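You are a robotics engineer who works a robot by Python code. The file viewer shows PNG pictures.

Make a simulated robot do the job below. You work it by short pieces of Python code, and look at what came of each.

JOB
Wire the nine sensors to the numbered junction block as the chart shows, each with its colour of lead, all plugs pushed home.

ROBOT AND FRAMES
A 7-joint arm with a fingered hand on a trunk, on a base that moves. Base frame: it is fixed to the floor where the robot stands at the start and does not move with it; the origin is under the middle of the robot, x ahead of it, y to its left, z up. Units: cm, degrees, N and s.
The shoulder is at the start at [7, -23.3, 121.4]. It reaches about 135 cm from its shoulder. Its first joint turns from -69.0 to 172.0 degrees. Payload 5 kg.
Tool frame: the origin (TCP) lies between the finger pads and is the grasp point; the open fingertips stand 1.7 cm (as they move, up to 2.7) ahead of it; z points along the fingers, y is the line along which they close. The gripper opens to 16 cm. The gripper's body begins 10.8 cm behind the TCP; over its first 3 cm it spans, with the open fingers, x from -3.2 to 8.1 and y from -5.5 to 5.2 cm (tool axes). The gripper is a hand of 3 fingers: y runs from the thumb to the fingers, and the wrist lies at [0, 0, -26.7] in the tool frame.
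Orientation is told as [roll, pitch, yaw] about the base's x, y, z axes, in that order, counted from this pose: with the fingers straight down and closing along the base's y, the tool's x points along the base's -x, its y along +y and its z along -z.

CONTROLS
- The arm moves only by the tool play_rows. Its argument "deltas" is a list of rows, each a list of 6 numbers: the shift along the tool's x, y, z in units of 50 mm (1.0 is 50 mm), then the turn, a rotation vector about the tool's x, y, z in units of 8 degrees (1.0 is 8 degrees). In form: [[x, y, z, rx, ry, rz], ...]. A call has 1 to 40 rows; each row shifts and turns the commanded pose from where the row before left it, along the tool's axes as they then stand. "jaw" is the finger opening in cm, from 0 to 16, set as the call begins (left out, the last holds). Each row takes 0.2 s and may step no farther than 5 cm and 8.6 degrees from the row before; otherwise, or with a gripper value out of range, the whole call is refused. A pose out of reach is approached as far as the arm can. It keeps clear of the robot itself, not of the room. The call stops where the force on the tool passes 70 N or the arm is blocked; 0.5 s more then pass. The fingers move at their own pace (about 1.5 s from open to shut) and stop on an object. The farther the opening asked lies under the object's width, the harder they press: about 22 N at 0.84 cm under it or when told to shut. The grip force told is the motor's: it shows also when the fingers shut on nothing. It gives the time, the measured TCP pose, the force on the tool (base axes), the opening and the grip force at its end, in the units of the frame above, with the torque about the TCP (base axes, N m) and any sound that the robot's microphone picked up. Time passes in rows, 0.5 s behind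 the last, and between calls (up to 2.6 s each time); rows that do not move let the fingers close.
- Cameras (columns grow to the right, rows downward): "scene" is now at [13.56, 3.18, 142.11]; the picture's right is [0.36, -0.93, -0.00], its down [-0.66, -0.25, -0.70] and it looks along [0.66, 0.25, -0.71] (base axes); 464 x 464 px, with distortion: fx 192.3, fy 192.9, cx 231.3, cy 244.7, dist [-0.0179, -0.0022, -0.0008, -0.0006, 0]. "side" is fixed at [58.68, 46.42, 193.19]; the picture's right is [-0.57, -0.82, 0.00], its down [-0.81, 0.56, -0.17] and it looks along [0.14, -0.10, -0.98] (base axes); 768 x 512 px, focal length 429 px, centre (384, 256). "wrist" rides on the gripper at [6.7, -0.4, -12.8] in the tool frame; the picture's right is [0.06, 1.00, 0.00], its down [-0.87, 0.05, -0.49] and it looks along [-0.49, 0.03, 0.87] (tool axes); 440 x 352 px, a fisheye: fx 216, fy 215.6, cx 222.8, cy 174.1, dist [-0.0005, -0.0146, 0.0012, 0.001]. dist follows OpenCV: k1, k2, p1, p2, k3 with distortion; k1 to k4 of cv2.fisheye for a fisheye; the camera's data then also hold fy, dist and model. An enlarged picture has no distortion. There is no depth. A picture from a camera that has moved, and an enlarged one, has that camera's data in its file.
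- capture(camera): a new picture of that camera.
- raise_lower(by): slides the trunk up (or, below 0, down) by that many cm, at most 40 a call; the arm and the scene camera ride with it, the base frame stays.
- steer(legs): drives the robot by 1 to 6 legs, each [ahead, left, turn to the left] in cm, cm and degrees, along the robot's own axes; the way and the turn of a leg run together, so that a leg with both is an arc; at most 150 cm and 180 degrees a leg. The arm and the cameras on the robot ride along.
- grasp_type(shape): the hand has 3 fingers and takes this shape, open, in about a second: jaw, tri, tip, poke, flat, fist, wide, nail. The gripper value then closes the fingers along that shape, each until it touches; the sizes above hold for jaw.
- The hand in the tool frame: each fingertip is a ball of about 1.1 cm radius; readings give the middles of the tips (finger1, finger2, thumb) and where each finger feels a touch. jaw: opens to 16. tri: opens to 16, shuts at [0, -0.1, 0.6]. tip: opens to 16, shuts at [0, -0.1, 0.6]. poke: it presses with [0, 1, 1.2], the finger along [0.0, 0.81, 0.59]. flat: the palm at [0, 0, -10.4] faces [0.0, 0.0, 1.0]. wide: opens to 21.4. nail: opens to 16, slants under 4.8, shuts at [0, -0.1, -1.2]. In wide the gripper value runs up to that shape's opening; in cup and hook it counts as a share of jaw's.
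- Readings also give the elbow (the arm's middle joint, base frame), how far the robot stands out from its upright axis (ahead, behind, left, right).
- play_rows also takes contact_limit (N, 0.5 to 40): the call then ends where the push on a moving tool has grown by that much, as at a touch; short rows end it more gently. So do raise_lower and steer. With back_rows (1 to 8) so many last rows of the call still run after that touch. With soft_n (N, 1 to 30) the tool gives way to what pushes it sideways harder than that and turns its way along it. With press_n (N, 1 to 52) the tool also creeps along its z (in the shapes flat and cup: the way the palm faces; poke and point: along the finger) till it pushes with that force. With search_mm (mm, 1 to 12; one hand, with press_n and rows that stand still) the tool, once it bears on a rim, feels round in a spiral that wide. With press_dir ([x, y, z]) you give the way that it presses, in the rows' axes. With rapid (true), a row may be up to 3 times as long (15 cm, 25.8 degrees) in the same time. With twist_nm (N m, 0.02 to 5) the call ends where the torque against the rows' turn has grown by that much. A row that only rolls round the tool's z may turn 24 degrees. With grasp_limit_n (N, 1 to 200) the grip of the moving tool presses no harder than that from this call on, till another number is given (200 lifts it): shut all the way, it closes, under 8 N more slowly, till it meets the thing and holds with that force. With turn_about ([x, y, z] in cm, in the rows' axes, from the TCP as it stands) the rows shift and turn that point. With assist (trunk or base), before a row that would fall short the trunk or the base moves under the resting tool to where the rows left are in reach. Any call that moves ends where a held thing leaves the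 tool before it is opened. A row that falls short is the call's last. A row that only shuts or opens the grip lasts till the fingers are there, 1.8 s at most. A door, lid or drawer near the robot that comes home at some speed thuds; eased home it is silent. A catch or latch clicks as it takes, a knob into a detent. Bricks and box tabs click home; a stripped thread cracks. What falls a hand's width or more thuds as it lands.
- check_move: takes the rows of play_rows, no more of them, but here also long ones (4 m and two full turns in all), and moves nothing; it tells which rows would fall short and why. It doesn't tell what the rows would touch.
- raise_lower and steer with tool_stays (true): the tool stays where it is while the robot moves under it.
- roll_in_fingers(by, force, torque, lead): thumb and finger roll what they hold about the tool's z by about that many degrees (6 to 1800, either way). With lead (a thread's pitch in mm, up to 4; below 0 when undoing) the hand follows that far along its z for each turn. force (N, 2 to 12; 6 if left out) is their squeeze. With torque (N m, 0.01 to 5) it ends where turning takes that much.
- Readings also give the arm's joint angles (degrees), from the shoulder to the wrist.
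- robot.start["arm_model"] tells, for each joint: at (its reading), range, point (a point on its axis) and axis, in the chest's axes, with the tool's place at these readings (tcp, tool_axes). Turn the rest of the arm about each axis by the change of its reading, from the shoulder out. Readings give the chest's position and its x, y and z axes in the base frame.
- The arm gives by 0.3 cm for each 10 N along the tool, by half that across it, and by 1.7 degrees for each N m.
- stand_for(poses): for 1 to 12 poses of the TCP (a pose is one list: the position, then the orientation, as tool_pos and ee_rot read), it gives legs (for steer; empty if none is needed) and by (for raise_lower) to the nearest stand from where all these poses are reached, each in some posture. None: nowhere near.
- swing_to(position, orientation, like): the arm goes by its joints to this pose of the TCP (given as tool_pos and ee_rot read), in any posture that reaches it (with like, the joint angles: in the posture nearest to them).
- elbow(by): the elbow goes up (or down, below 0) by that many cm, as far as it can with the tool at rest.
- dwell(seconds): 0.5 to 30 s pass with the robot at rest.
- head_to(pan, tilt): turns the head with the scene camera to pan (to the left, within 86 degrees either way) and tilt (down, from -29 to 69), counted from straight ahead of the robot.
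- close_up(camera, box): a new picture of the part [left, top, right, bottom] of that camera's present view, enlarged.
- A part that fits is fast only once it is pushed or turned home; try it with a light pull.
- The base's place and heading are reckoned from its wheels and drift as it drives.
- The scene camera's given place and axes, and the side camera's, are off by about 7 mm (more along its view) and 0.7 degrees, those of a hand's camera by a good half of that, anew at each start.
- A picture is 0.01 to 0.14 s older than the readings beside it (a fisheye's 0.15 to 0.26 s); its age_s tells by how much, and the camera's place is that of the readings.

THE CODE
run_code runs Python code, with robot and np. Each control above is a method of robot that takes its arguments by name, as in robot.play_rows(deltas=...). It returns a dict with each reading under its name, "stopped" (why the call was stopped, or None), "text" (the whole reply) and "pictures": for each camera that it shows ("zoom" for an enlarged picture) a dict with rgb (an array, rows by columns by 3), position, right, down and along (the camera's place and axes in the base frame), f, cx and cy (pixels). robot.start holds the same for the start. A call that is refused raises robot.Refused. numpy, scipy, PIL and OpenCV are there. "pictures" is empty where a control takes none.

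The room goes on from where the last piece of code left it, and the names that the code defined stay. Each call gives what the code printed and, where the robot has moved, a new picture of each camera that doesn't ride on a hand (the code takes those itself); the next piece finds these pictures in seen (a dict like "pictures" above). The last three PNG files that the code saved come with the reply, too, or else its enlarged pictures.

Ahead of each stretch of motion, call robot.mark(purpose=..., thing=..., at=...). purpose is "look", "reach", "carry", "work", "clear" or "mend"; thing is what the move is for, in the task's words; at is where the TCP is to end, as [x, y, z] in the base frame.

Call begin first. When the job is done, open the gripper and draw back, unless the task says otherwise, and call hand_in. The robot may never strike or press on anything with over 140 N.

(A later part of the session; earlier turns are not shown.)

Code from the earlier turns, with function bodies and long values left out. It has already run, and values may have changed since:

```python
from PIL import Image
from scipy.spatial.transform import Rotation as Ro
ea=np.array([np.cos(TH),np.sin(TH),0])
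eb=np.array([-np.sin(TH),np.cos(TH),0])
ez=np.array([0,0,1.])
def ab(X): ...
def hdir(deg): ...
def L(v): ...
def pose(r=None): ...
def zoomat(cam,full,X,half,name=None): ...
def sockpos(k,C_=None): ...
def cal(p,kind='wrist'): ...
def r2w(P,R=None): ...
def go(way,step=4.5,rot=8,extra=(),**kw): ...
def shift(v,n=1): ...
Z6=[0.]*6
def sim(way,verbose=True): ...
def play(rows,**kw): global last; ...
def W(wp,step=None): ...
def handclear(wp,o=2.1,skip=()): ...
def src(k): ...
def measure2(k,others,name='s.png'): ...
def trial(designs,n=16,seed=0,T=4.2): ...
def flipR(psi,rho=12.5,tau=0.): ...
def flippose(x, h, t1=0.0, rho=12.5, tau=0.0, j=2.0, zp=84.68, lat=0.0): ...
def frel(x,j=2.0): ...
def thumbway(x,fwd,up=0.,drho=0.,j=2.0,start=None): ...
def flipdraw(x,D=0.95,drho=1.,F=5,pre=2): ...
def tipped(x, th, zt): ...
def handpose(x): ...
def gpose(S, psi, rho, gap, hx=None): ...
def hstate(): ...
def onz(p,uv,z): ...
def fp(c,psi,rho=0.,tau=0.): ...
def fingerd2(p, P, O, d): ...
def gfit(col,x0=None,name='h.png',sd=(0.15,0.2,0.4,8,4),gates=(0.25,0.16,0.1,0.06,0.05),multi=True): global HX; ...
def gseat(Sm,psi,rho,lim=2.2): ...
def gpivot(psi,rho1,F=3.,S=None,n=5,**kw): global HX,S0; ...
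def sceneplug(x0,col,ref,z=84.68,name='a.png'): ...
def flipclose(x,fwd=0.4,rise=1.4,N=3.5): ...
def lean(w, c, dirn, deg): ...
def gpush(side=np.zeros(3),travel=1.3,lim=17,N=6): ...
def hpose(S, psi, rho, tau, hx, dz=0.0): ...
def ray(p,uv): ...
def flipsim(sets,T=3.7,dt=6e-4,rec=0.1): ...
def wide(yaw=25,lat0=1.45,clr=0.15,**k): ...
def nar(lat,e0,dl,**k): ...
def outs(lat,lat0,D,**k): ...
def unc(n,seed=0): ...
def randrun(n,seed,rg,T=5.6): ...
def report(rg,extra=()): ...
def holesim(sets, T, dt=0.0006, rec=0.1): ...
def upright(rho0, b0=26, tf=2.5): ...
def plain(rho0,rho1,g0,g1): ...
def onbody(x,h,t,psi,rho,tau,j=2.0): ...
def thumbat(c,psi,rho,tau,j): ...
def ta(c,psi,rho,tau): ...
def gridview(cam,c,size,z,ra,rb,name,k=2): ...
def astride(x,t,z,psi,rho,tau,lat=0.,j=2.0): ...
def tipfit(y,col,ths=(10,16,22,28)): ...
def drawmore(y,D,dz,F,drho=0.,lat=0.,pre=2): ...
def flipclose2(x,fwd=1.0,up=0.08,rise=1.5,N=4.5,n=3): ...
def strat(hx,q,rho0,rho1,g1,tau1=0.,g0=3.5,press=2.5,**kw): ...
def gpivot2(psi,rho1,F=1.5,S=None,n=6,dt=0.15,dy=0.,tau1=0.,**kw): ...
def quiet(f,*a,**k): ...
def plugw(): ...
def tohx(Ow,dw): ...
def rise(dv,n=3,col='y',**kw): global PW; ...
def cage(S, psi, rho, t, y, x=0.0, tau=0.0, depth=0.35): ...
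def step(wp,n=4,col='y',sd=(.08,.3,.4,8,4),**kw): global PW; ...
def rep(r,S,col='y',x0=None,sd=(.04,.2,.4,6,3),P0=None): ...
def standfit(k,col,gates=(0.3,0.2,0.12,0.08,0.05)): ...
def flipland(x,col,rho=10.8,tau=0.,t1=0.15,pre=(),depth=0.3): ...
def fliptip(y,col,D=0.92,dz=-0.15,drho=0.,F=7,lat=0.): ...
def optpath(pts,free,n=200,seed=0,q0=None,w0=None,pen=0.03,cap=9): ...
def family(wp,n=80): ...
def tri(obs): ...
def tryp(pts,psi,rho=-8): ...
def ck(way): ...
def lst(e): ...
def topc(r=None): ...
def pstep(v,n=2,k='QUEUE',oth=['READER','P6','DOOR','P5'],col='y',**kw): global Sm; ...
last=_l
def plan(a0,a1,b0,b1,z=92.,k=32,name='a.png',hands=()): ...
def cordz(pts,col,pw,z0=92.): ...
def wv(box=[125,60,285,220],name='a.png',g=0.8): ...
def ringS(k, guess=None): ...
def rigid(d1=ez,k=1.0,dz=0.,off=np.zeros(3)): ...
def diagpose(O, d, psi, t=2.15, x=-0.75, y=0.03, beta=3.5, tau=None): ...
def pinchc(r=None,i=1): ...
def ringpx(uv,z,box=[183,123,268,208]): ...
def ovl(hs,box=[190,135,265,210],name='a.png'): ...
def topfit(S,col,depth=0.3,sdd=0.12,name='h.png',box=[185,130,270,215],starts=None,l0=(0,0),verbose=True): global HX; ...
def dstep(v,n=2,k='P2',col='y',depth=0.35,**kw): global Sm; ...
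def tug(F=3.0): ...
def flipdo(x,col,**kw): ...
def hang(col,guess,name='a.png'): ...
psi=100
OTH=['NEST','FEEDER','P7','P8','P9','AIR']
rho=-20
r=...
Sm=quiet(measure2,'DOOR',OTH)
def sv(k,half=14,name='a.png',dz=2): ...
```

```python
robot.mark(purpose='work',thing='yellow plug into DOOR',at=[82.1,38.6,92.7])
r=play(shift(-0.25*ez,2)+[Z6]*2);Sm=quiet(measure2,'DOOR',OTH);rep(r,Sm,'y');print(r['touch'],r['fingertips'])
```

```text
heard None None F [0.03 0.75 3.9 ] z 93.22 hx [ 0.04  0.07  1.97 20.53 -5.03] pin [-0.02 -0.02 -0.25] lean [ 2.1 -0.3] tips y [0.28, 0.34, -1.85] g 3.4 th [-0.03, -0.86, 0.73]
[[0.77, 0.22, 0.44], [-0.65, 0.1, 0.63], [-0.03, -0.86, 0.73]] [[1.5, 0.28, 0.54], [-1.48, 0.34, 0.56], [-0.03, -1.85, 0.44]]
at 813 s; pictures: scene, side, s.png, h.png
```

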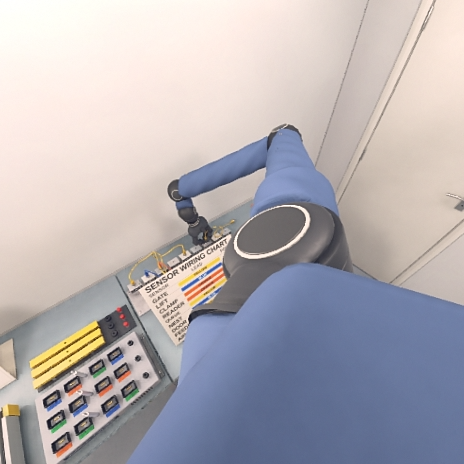

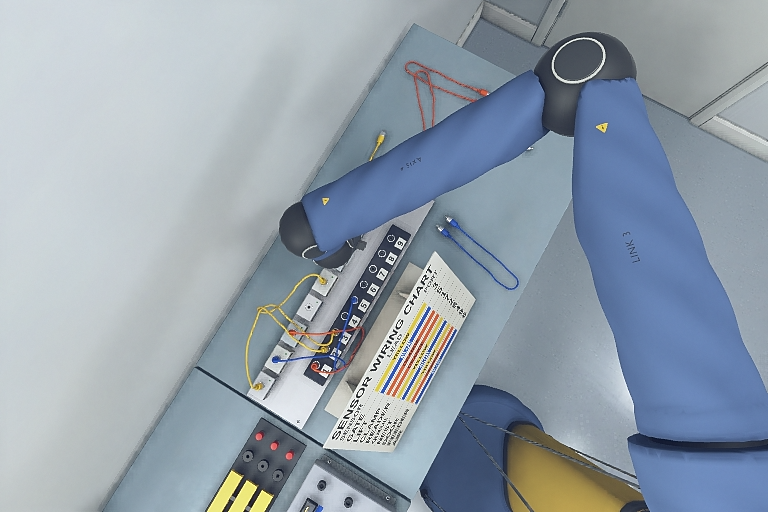

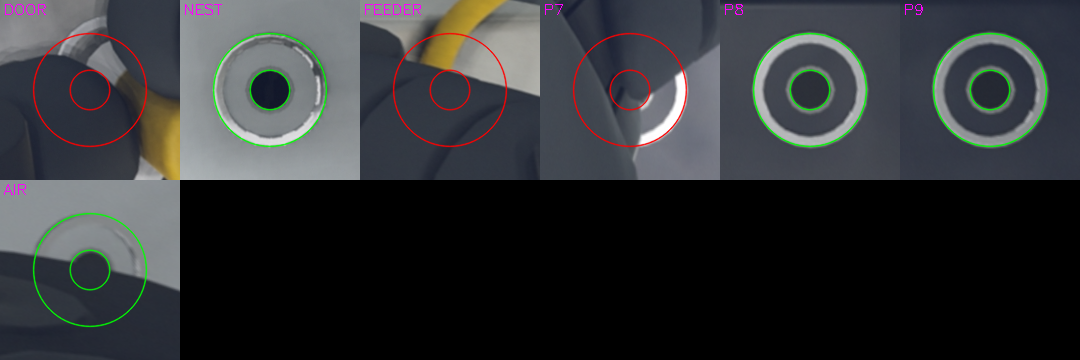

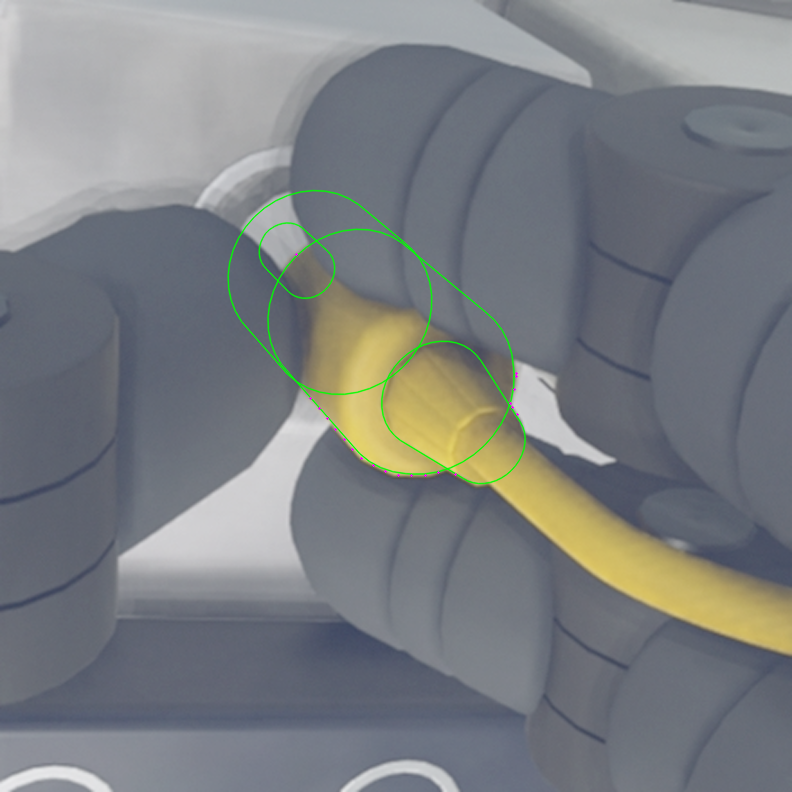

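```python
print(handclear(r2w(*pose()),0.25))
r=play(shift(-0.2*ez,3)+[Z6]*2,jaw=0,grasp_limit_n=1.3);Sm=quiet(measure2,'DOOR',OTH);rep(r,Sm,'y');print(r['touch'],r['fingertips'])
```

```text
sens 1.2 block 6.7 wall 13.6 table 8.1 plug 5.5 QUEUE
heard None None F [-0.13  0.64  1.92] z 92.81 hx [ 0.04  0.12  1.76 20.69 -5.23] pin [-0.04 -0.03 -0.3 ] lean [ 2.3 -0.4] tips y [0.25, 0.34, -1.88] g 1.6 th [0.07, -0.87, 0.92]
[[0.71, 0.22, 0.54], [-0.73, 0.06, 0.54], [0.07, -0.87, 0.92]] [[1.58, 0.25, 0.66], [-1.48, 0.34, 0.56], [-0.01, -1.88, 0.48]]
at 814 s; pictures: scene, side, s.png, h.png
```

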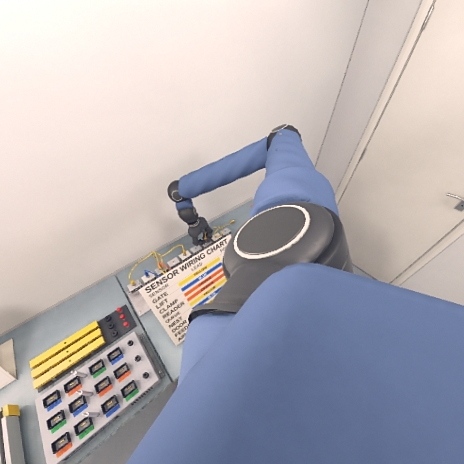

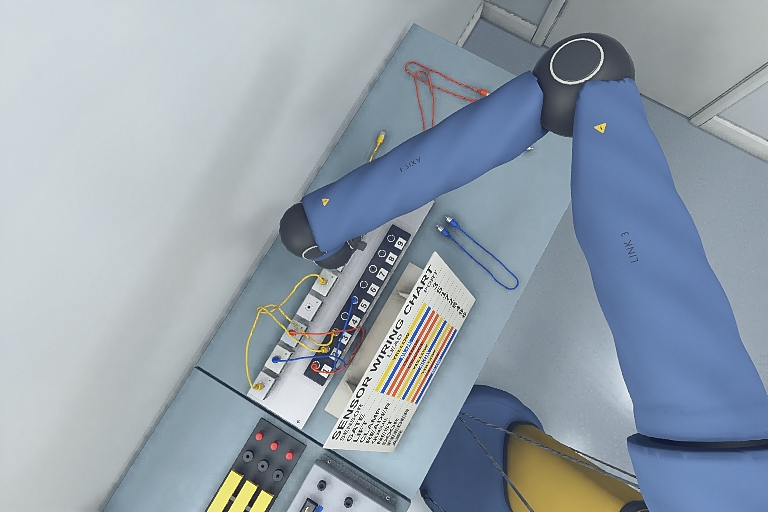

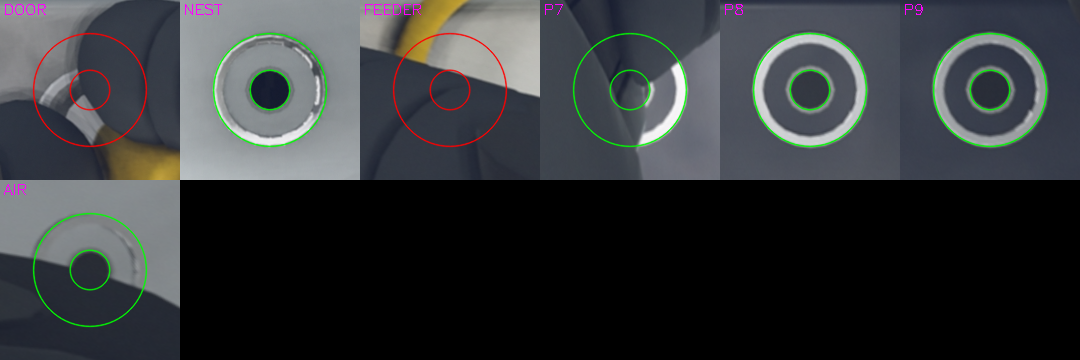

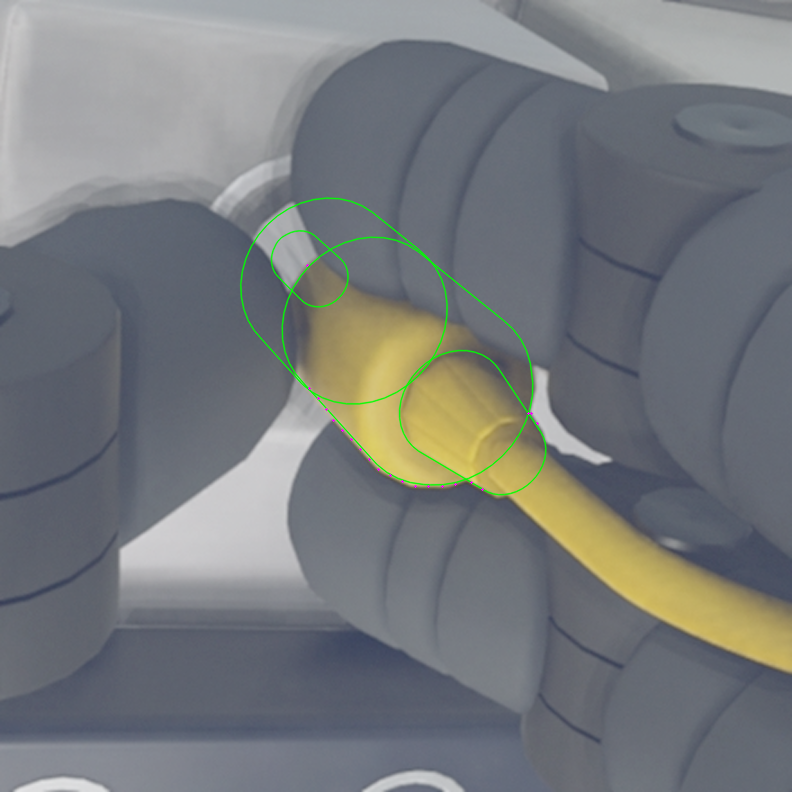

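```python
r=play(shift(-0.25*ez,1)+[Z6]*3,jaw=1.45,grasp_limit_n=6);Sm=quiet(measure2,'DOOR',OTH);print(r['touch'],r['fingertips'],r['mean force'],r.get('heard'))
wv();x=topfit(Sm,'y',depth=0.3,sdd=0.15)
```

```text
Traceback (most recent call last):
  File "code466", line 1, in <module>
    r=play(shift(-0.25*ez,1)+[Z6]*3,jaw=1.45,grasp_limit_n=6);Sm=quiet(measure2,'DOOR',OTH);print(r['touch'],r['fingertips'],r['mean force'],r.get('heard'))
                                                                                                  ~^^^^^^^^^
KeyError: 'touch'
at 815 s; pictures: scene, side, s.png
```

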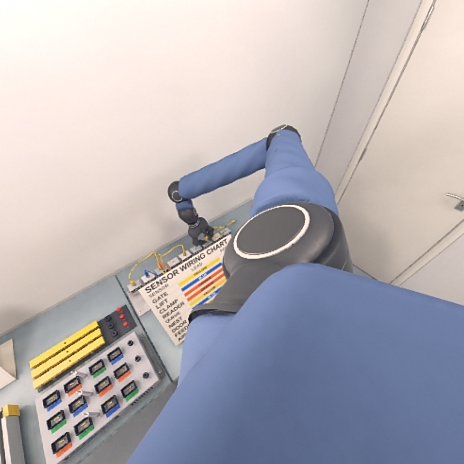

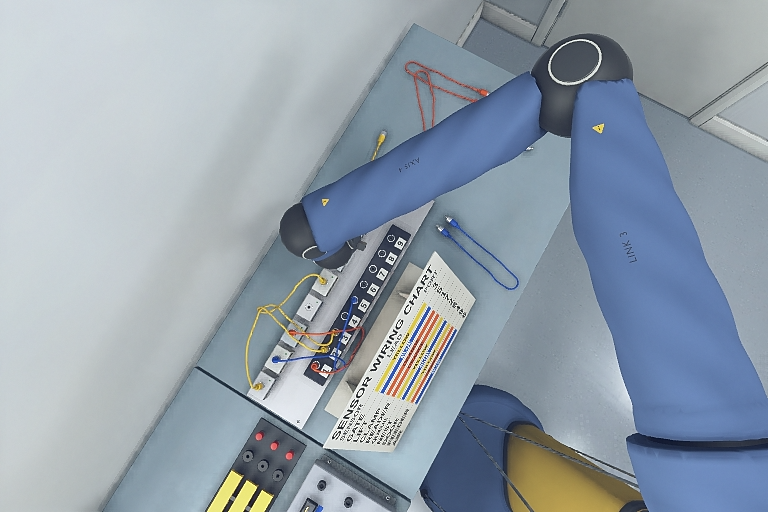

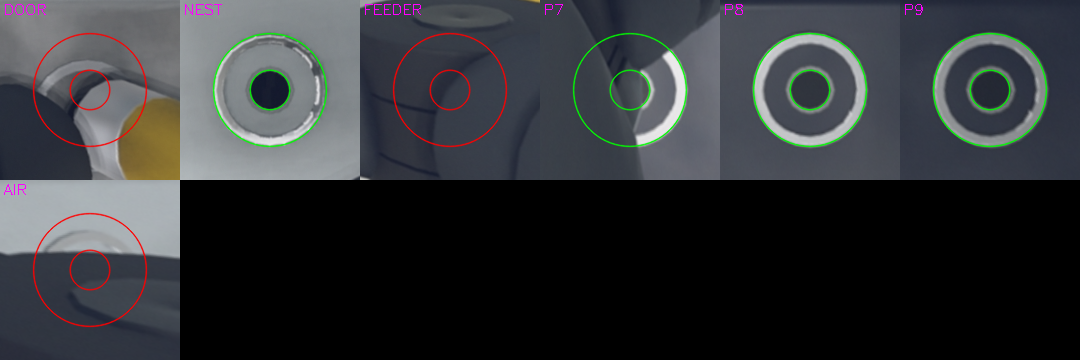

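```python
print(r['fingertips'],r['mean force'],r.get('heard'),r['tool_pos'])
wv();x=topfit(Sm,'y',depth=0.3,sdd=0.15,l0=(0,-10))
```

```text
[[1.5, 1.88, 0.59], [-1.44, 1.82, 0.62], [0.0, -1.96, 0.51]] [-0.48, 0.11, -0.06] None [82.26, 38.67, 92.62]
topfit lean [  3.2 -12. ] depth 0.23 pin off [ 0.   -0.04] q 159 hx [-0.02  0.55  1.55 32.28 -3.88]
at 818 s; pictures: a.png, h.png
```

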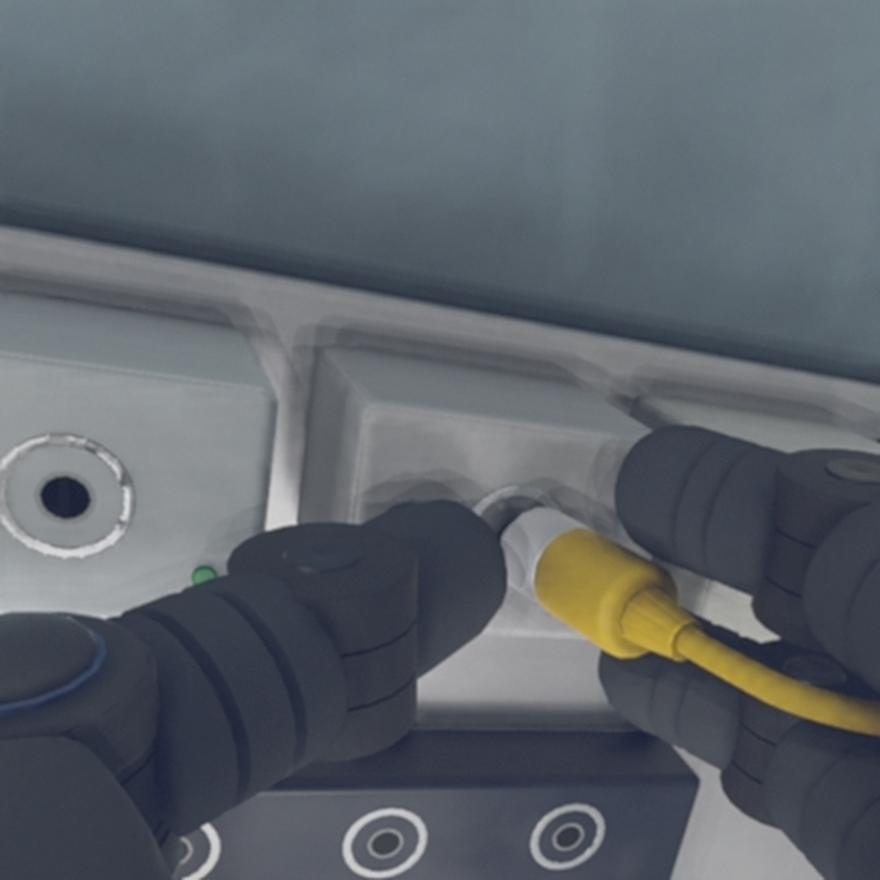

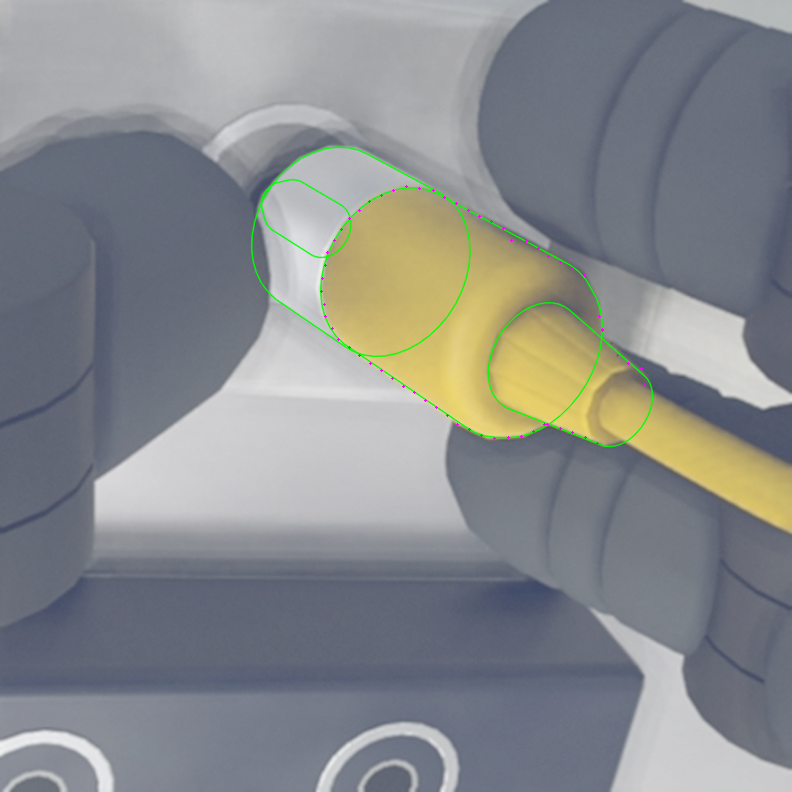

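```python
O,d=plugw();print(ab(O),ab(d))
from scipy.spatial.transform import Slerp
def gaps(wp,O,d,T=None):
    T=np.array(last['fingertips']) if T is None else T;X=wp[0]+T@wp[1].T;t=(X-O)@d;rad=np.linalg.norm(X-O-np.outer(t,d),axis=1)
    return (rad-0.75-np.array([0.88,0.88,1.03])).round(2),t.round(2)
def between(w0,w1,s,c):
    # rigid blend about the world point c
    R=Slerp([0,1],Ro.from_matrix([w0[1],w1[1]]))(s).as_matrix();l0=w0[1].T@(c-w0[0]);l1=w1[1].T@(c-w1[0]);return c-R@((1-s)*l0+s*l1),R
w0=r2w(*pose());w1=diagpose(O,d,psi,t=2.2)
for s in np.linspace(0,1,6):
    w=between(w0,w1,s,O+2.2*d);print('%.1f'%s,gaps(w,O,d),handclear(w,1.45))
print(sim([w1]))
```

```text
[91.12  1.08 90.73] [ 0.05 -0.21  0.98]
0.0 (array([0.21, 0.19, 0.39]), array([2.37, 2.11, 0.29])) sens 0.4 block 6.5 wall 13.4 table 7.6 plug 5.2 QUEUE
0.2 (array([0.4 , 0.14, 0.47]), array([2.41, 2.19, 0.69])) sens 0.8 block 6.7 wall 12.9 table 7.7 plug 5.6 QUEUE
0.4 (array([0.61, 0.13, 0.5 ]), array([2.43, 2.25, 1.08])) sens 1.2 block 6.8 wall 12.3 table 7.8 plug 6.1 QUEUE
0.6 (array([0.83, 0.14, 0.48]), array([2.41, 2.28, 1.45])) sens 1.5 block 7.0 wall 11.7 table 7.8 plug 6.8 QUEUE
0.8 (array([1.05, 0.2 , 0.43]), array([2.36, 2.28, 1.8 ])) sens 1.7 block 7.1 wall 11.1 table 7.7 plug 7.6 QUEUE
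1.0 (array([1.28, 0.29, 0.35]), array([2.27, 2.24, 2.12])) sens 1.6 block 7.2 wall 10.5 table 7.6 plug 8.5 QUEUE
    [92.  1. 93.] [  57.   89.  -84.   98.  -60.    4. -155.] m 12 chart 12.7 wall 12.1
(11.800832151261721, 12.745597600866503, 12.105734414277038, 0.014799377770958615)
at 818 s; pictures: none, as the robot has not moved
```

```python
ws=[between(w0,w1,s,O+2.2*d) for s in (0.25,0.5,0.75,1)]
r=go([W(w) for w in ws],rot=5,extra=[Z6])
Sm=quiet(measure2,'DOOR',OTH);x=topfit(Sm,'y',depth=0.25,sdd=0.12,l0=(3,-12));O,d=plugw();print(gaps(r2w(*pose()),O,d),r.get('touch'))
```

```text
t 823.2 stopped: None
  tool_pos [83.4, 38.27, 93.52] | ee_rot [-8.6, -0.6, -145.4] | ft_force [-0.6, 0.4, 0.7] | torque [0.0, 0.0, 0.0] | opening 1.57 | grip_force 0.0 | fingertips [[1.5, 1.88, 0.59], [-1.44, 1.82, 0.62], [0.0, -1.96, 0.51]] | joint angles [55.8, 89.8, -83.2, 98.8, -59.6, 3.5, -154.1] | elbow [64.66, 3.08, 149.3]
  * joints allow a turn about the tool's z of [320.0, -10.0]
   pinch ab [91.19  0.68 93.02] psi -15.3 tilt -4.2 roll -10.3 elbow ab [ 60. -23. 149.] chart 15.1 wall 12.8
topfit lean [  9.7 -16.8] depth 0.28 pin off [ 0.   -0.06] q 136 hx [-0.44  0.36  2.4   9.44 -5.77]
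(array([0.79, 0.14, 0.57]), array([2.85, 2.52, 2.15])) None
at 824 s; pictures: scene, side, s.png, h.png
```

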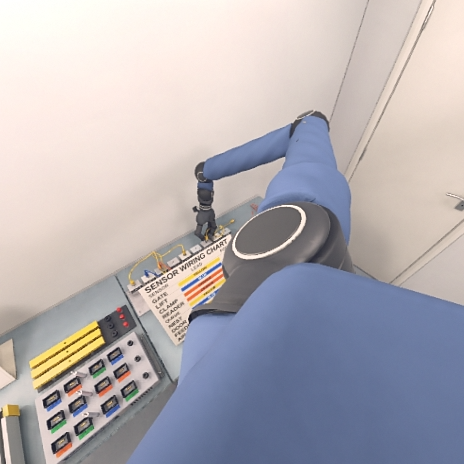

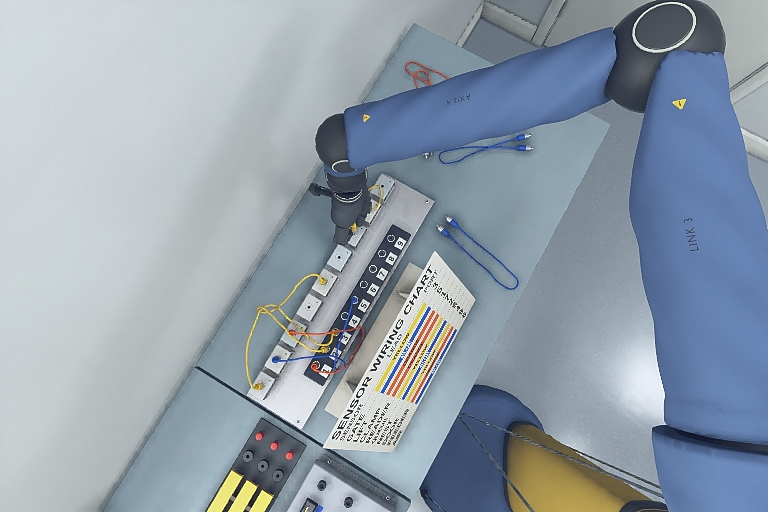

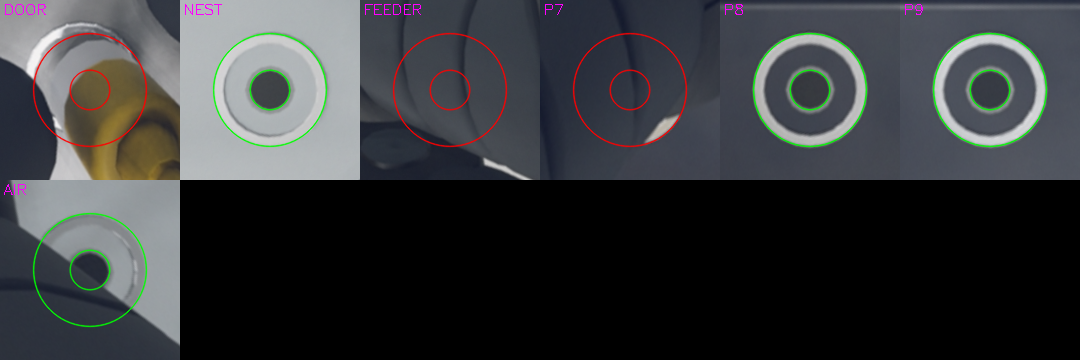

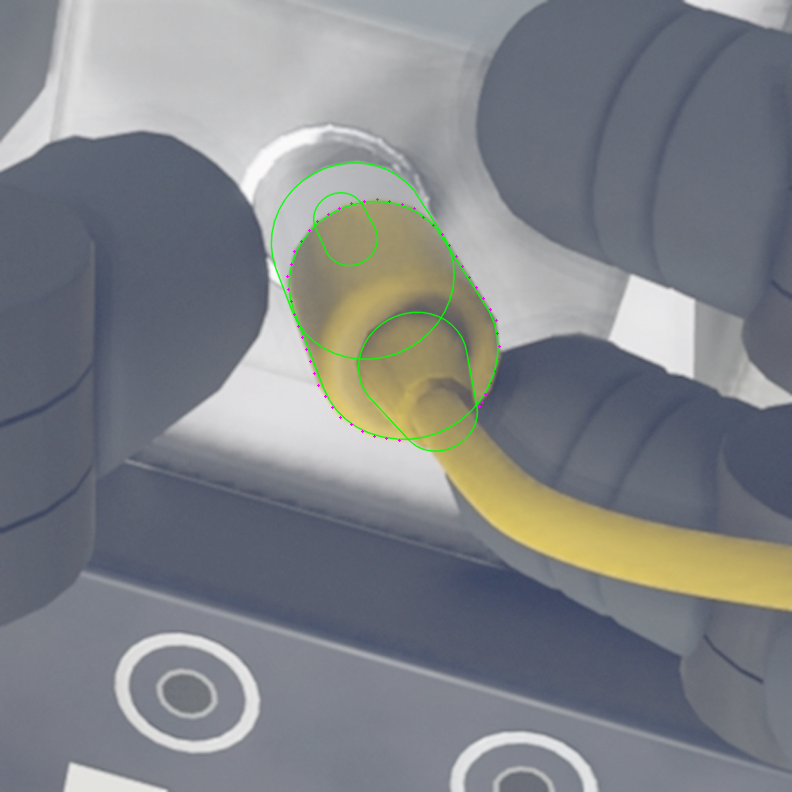

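```python
w0=r2w(*pose());c=O+2.25*d
psi=82;R1=flipR(psi,11,0);R1=Ro.from_rotvec(-np.radians(0)*hdir(psi)).as_matrix()@R1
w1=(c-R1@np.array([-0.78,0.1,0.55]),R1)
for s in np.linspace(0,1,5):
    w=between(w0,w1,s,c);print('%.1f'%s,gaps(w,O,d),handclear(w,1.45))
print(R1.T@d)
r=go([W(between(w0,w1,s,c)) for s in (0.33,0.66,1)],rot=6,extra=[Z6])
Sm=quiet(measure2,'DOOR',OTH);x=topfit(Sm,'y',depth=0.25,sdd=0.12,l0=(6,-15));O,d=plugw();print(gaps(r2w(*pose()),O,d),r.get('touch'))
```

```text
0.0 (array([0.79, 0.14, 0.57]), array([2.85, 2.52, 2.15])) sens 1.7 block 7.2 wall 10.6 table 7.7 plug 8.5 QUEUE
0.2 (array([0.89, 0.15, 0.53]), array([2.85, 2.43, 2.18])) sens 1.6 block 7.1 wall 10.6 table 7.7 plug 8.6 QUEUE
0.5 (array([1.  , 0.17, 0.49]), array([2.84, 2.35, 2.21])) sens 1.5 block 7.0 wall 10.7 table 7.6 plug 8.8 QUEUE
0.8 (array([1.1 , 0.19, 0.45]), array([2.82, 2.26, 2.25])) sens 1.5 block 7.0 wall 10.8 table 7.5 plug 9.0 QUEUE
1.0 (array([1.21, 0.21, 0.42]), array([2.8 , 2.18, 2.29])) sens 1.4 block 6.9 wall 11.0 table 7.4 plug 9.3 QUEUE
[ 0.2   0.07 -0.98]
t 827.7 stopped: None
  tool_pos [83.82, 38.18, 93.34] | ee_rot [-11.2, -0.3, -163.1] | ft_force [0.0, -0.4, -0.4] | torque [-0.04, 0.03, -0.04] | opening 1.57 | grip_force 0.1 | fingertips [[1.5, 1.88, 0.59], [-1.44, 1.82, 0.62], [0.0, -1.96, 0.51]] | joint angles [54.0, 91.8, -83.6, 99.8, -53.2, 4.2, -137.5] | elbow [63.9, 1.73, 150.39]
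  * joints allow a turn about the tool's z of [310.0, -30.0]
   pinch ab [91.59  0.67 92.84] psi -33.2 tilt -5.1 roll -12.8 elbow ab [ 59. -24. 150.] chart 14.6 wall 14.6
topfit lean [  9.7 -16.8] depth 0.30 pin off [-0.02 -0.07] q 117 hx [ -0.83   0.08   2.26   4.13 -11.2 ]
(array([1.25, 0.21, 0.42]), array([2.85, 2.25, 2.37])) None
at 828 s; pictures: scene, side, s.png, h.png
```

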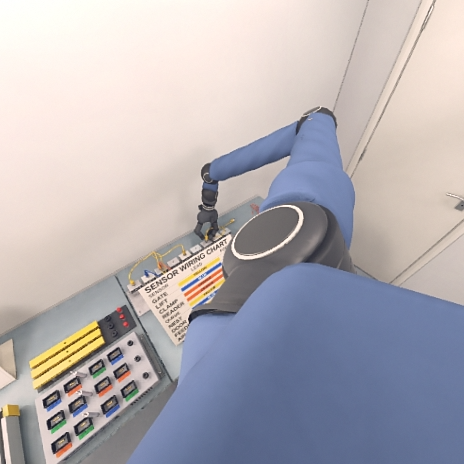

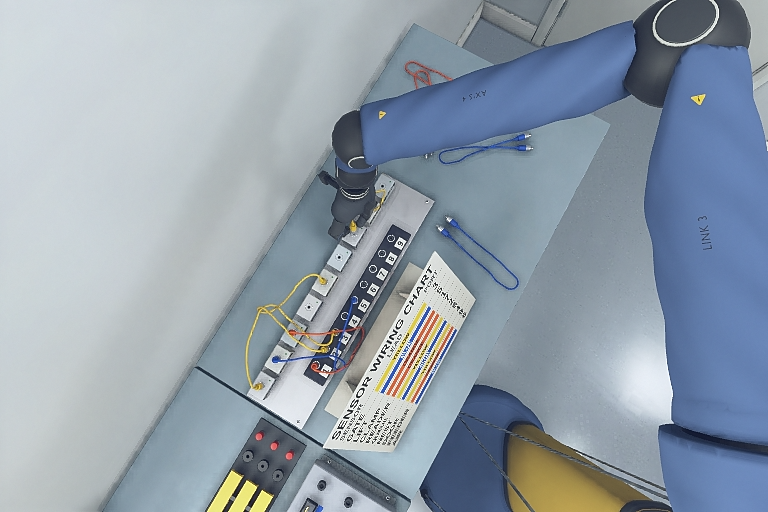

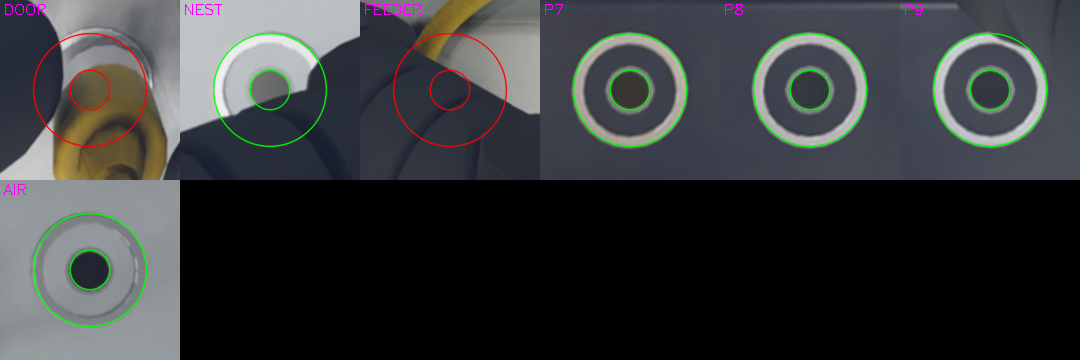

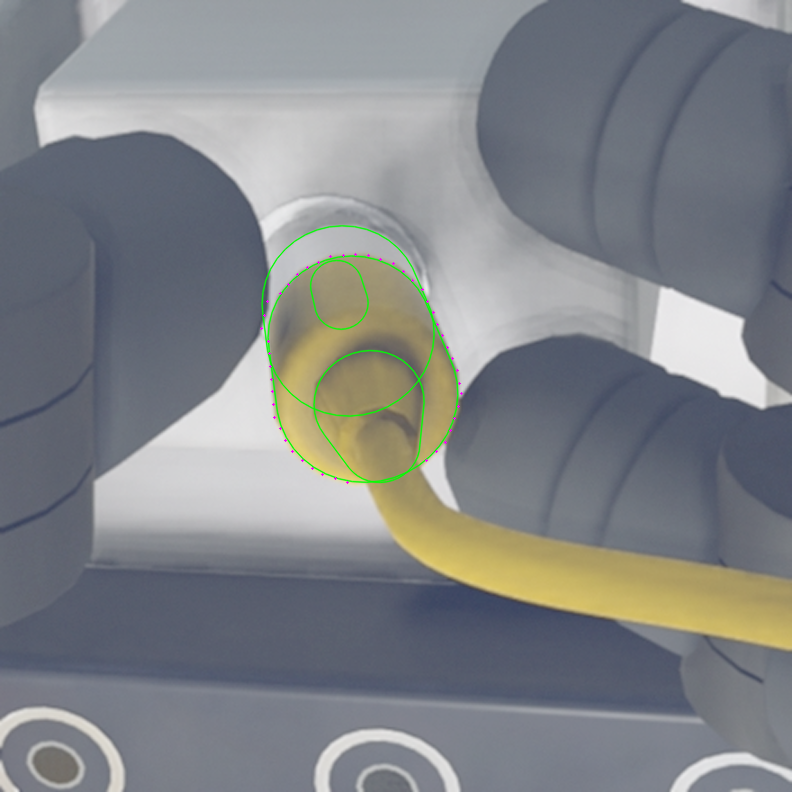

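```python
P,R=pose();v=R@np.array([0.12,-0.3,0]);v[2]=0
r=play(shift(v,1)+[Z6]*3,jaw=0,grasp_limit_n=6);print(r.get('touch'),r['fingertips'],r['mean force'],r['grip_force'])
Sm=quiet(measure2,'DOOR',OTH);x=topfit(Sm,'y',depth=0.3,sdd=0.12,l0=(6,-12));O,d=plugw();print(gaps(r2w(*pose()),O,d))
```

```text
[None, [-1.09, 0.74, 0.77], [-0.47, -0.6, 0.36]] [[1.45, 0.39, 0.59], [-1.52, 1.6, 0.58], [0.04, -1.64, 0.5]] [0.13, -0.41, 0.52] 6.2
topfit lean [ 11.9 -14.2] depth 0.32 pin off [ 0.01 -0.01] q 92 hx [ -0.86   0.25   2.3    1.3  -13.09]
(array([ 0.62, -0.13,  0.3 ]), array([2.84, 2.2 , 2.56]))
at 833 s; pictures: scene, side, s.png, h.png
```

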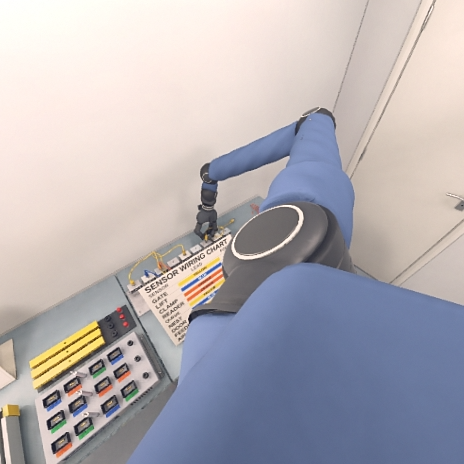

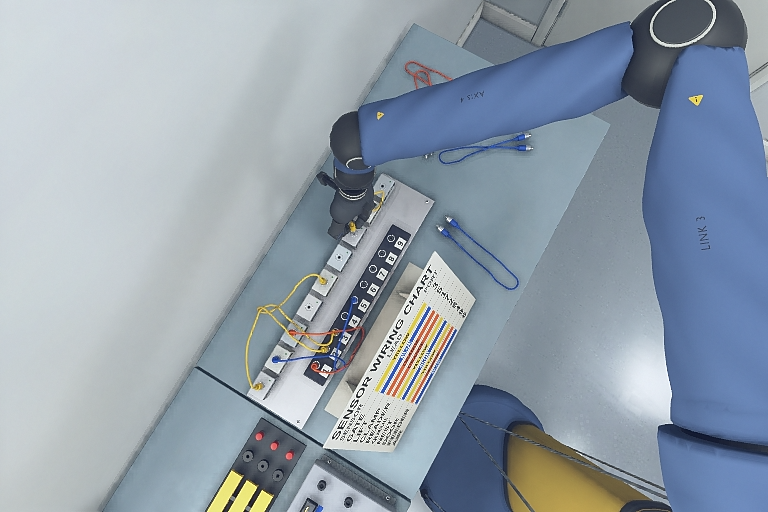

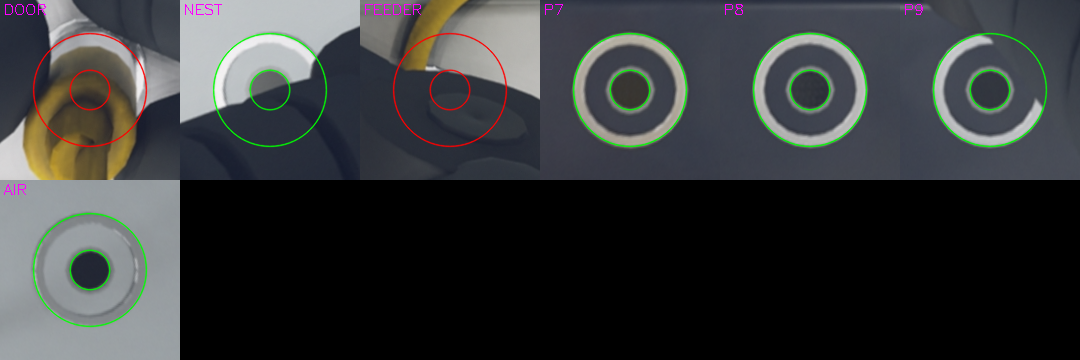

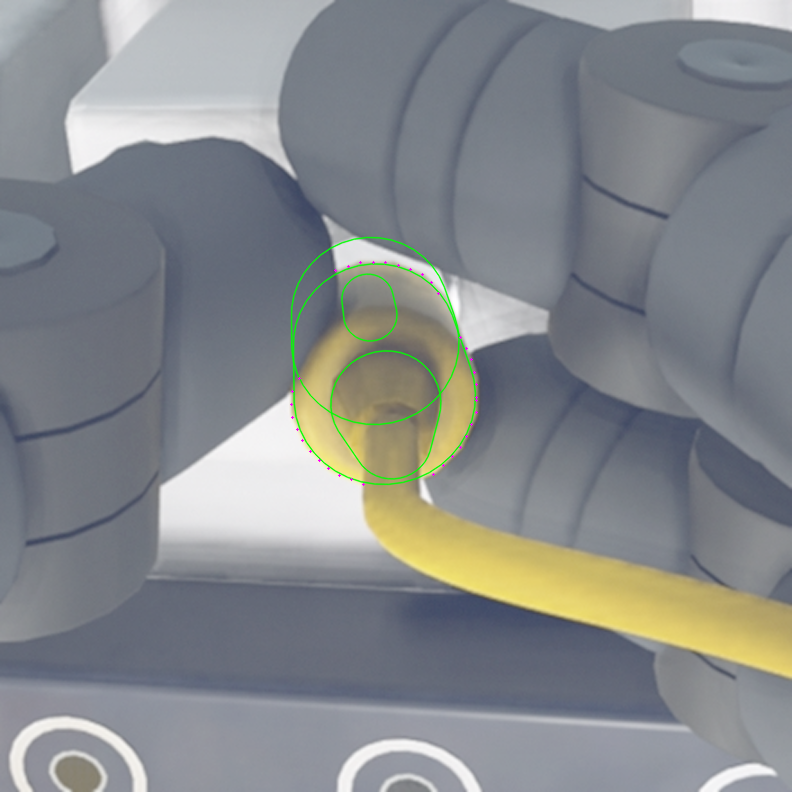

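```python
ws=[rigid(k=k_,dz=-0.03*k_) for k_ in (0.25,0.5,0.75,1)];print(handclear(ws[-1],1.0),sim(ws[-1:]))
r=go([W(w) for w in ws],rot=5,extra=[Z6,Z6]);print(r.get('touch'),ab(np.array(r['mean force'])))
Sm=quiet(measure2,'DOOR',OTH);x=topfit(Sm,'y',depth=0.3,sdd=0.12,l0=(0,0))
```

```text
[92.  1. 94.] [  53.   91.  -84.  111.  -53.  -21. -131.] m 31 chart 10.1 wall 15.2
sens 1.6 block 6.7 wall 14.4 table 7.7 plug 6.5 QUEUE (30.58699473632589, 10.137020798623038, 15.222895977425765, 0.007466170077858436)
t 836.6 stopped: None
  tool_pos [82.89, 38.84, 93.52] | ee_rot [1.5, 13.1, -161.6] | ft_force [-0.3, 0.5, 2.8] | torque [-0.02, 0.02, -0.01] | opening 0.25 | grip_force 5.8 | fingertips [[1.51, 0.17, 0.5], [-1.39, 1.6, 0.69], [0.01, -1.36, 0.4]] | joint angles [52.6, 91.7, -83.3, 110.9, -53.0, -20.8, -131.1] | elbow [63.68, 1.76, 150.37]
  * mean force [-0.3, -0.01, 1.69]
  * touch [None, [-1.1, 0.85, 0.69], [-0.31, -0.51, 0.36]]
  * joints allow a turn about the tool's z of [300.0, -40.0]
   pinch ab [91.14  1.51 92.84] psi -30.1 tilt 12.7 roll -6.7 elbow ab [ 59. -24. 150.] chart 10.0 wall 17.5
[None, [-1.1, 0.85, 0.69], [-0.31, -0.51, 0.36]] [-0.28  0.12  1.69]
topfit lean [-0.1 -0.9] depth 0.24 pin off [-0.02  0.03] q 95 hx [ -0.82   0.25   2.14   2.39 -13.11]
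at 837 s; pictures: scene, side, s.png, h.png
```

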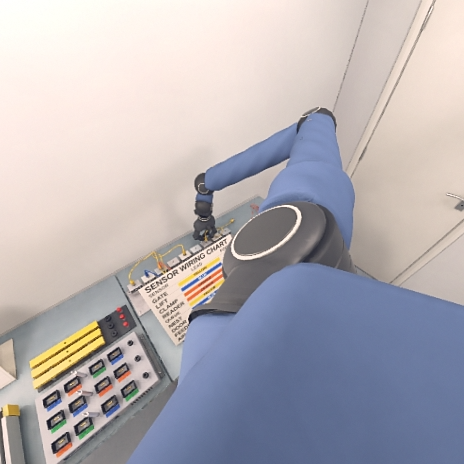

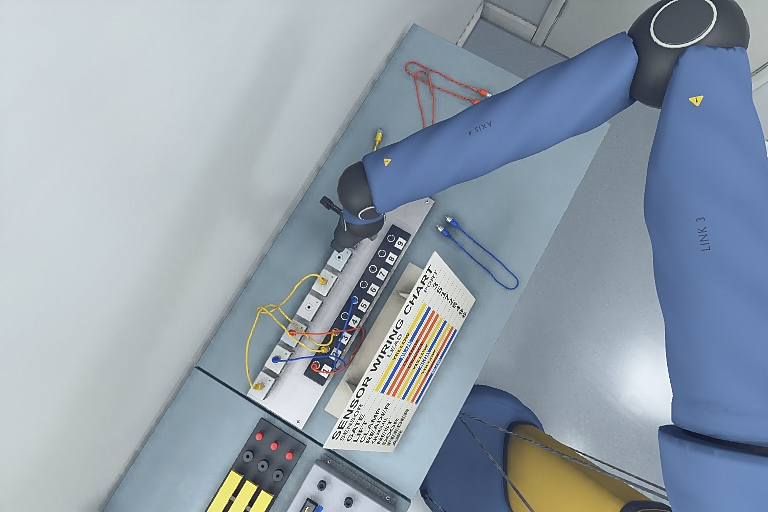

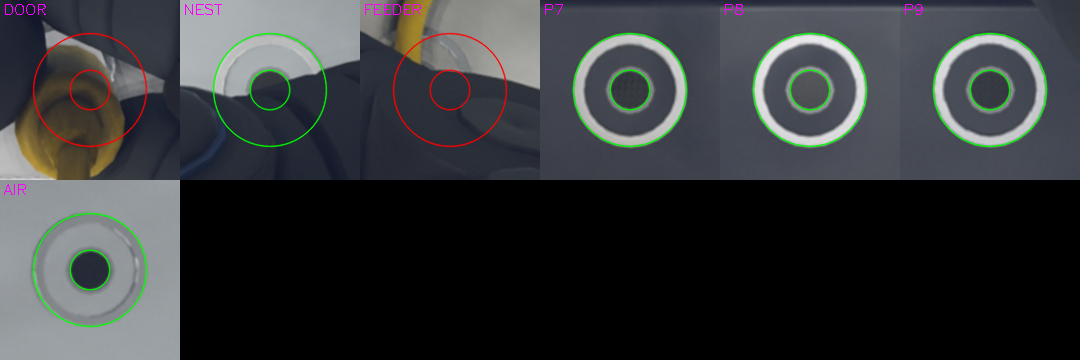

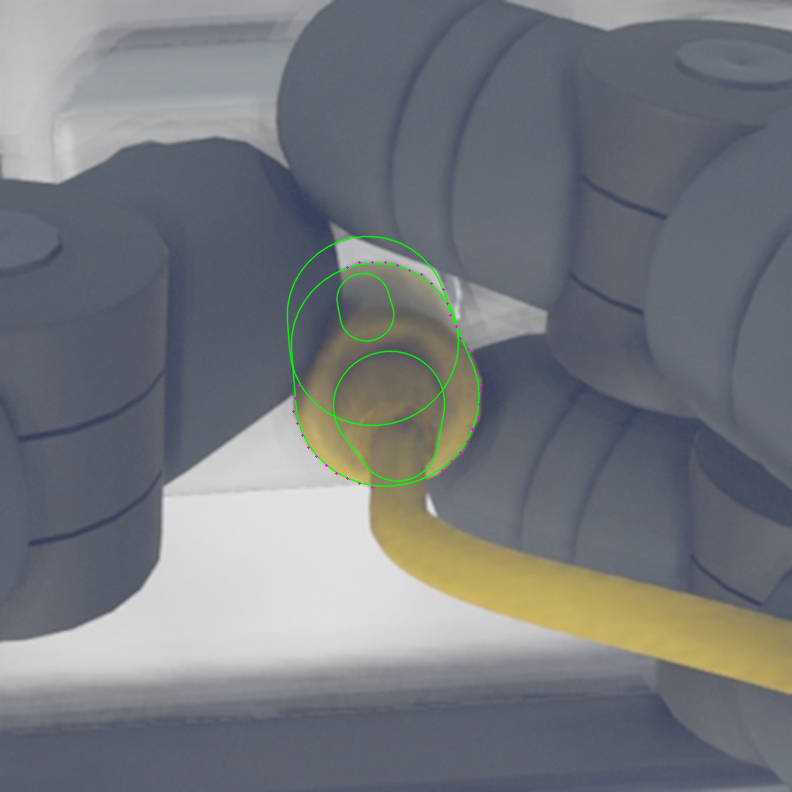

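```python
P,R=pose();v=R@np.array([0.08,-0.2,0]);v[2]=-0.15
x=dstep(v,n=2,k='DOOR',depth=0.3,jaw=0,grasp_limit_n=16)
```

```text
heard None None F [-1.22 -0.73  2.67] down 0.16 z 93.36 [None, [-1.11, 0.88, 0.7], [-0.26, -0.47, 0.31]] [0.05, 1.6, -1.18] 16.0
topfit lean [ 0.8 -1. ] depth 0.15 pin off [-0.04  0.03] q 76 hx [ -0.8    0.34   1.93   2.51 -13.94]
at 838 s; pictures: scene, side, s.png, h.png
```

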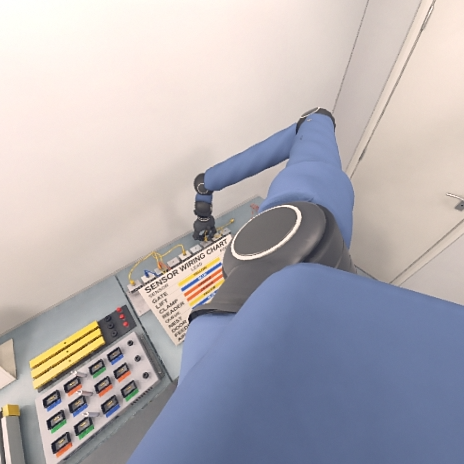

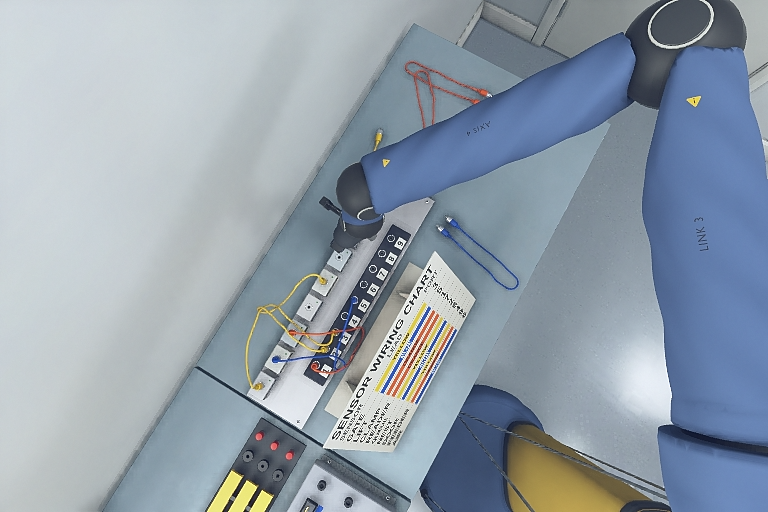

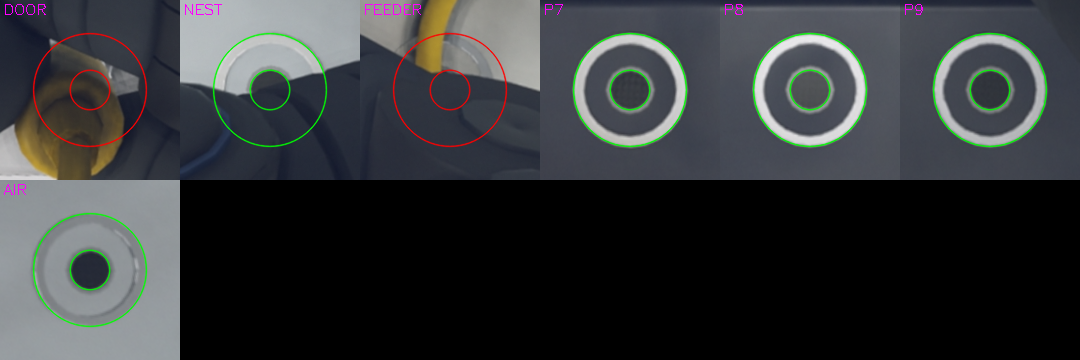

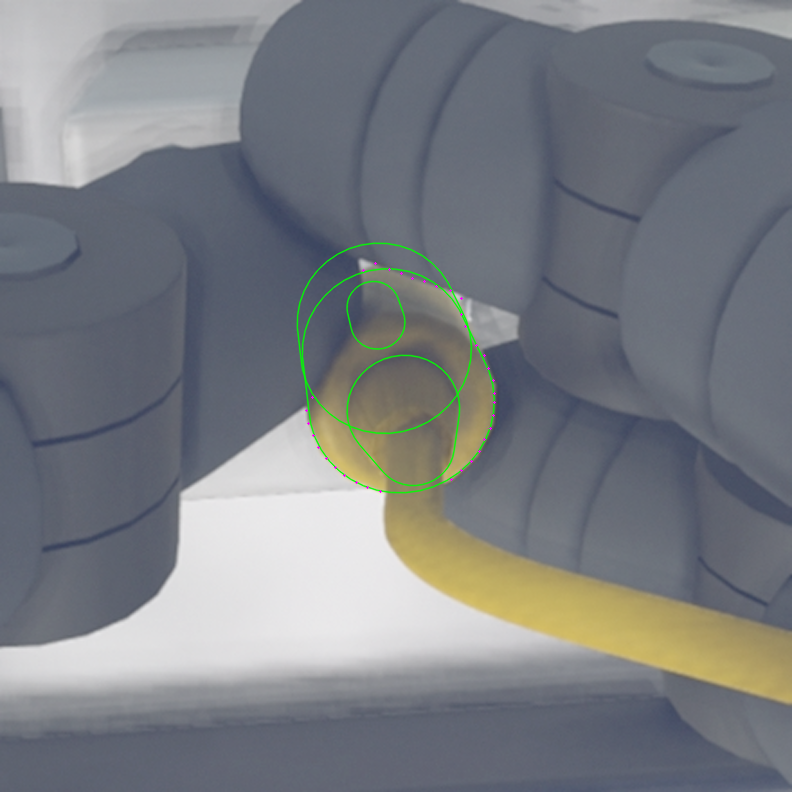

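```python
x=dstep(-0.7*ez-0.04*ea-0.04*eb,n=4,k='DOOR',depth=0.4,contact_limit=12)
```

```text
heard None None F [-1.96 -1.57 11.16] down 0.37 z 92.99 [None, [-1.07, 1.03, 0.75], [-0.17, -0.44, 0.25]] [0.05, 1.6, -1.18] 16.1
topfit lean [ 2.7 -0.1] depth 0.43 pin off [-0.   -0.03] q 81 hx [ -0.8    0.37   1.8    1.35 -15.59]
at 840 s; pictures: scene, side, s.png, h.png
```

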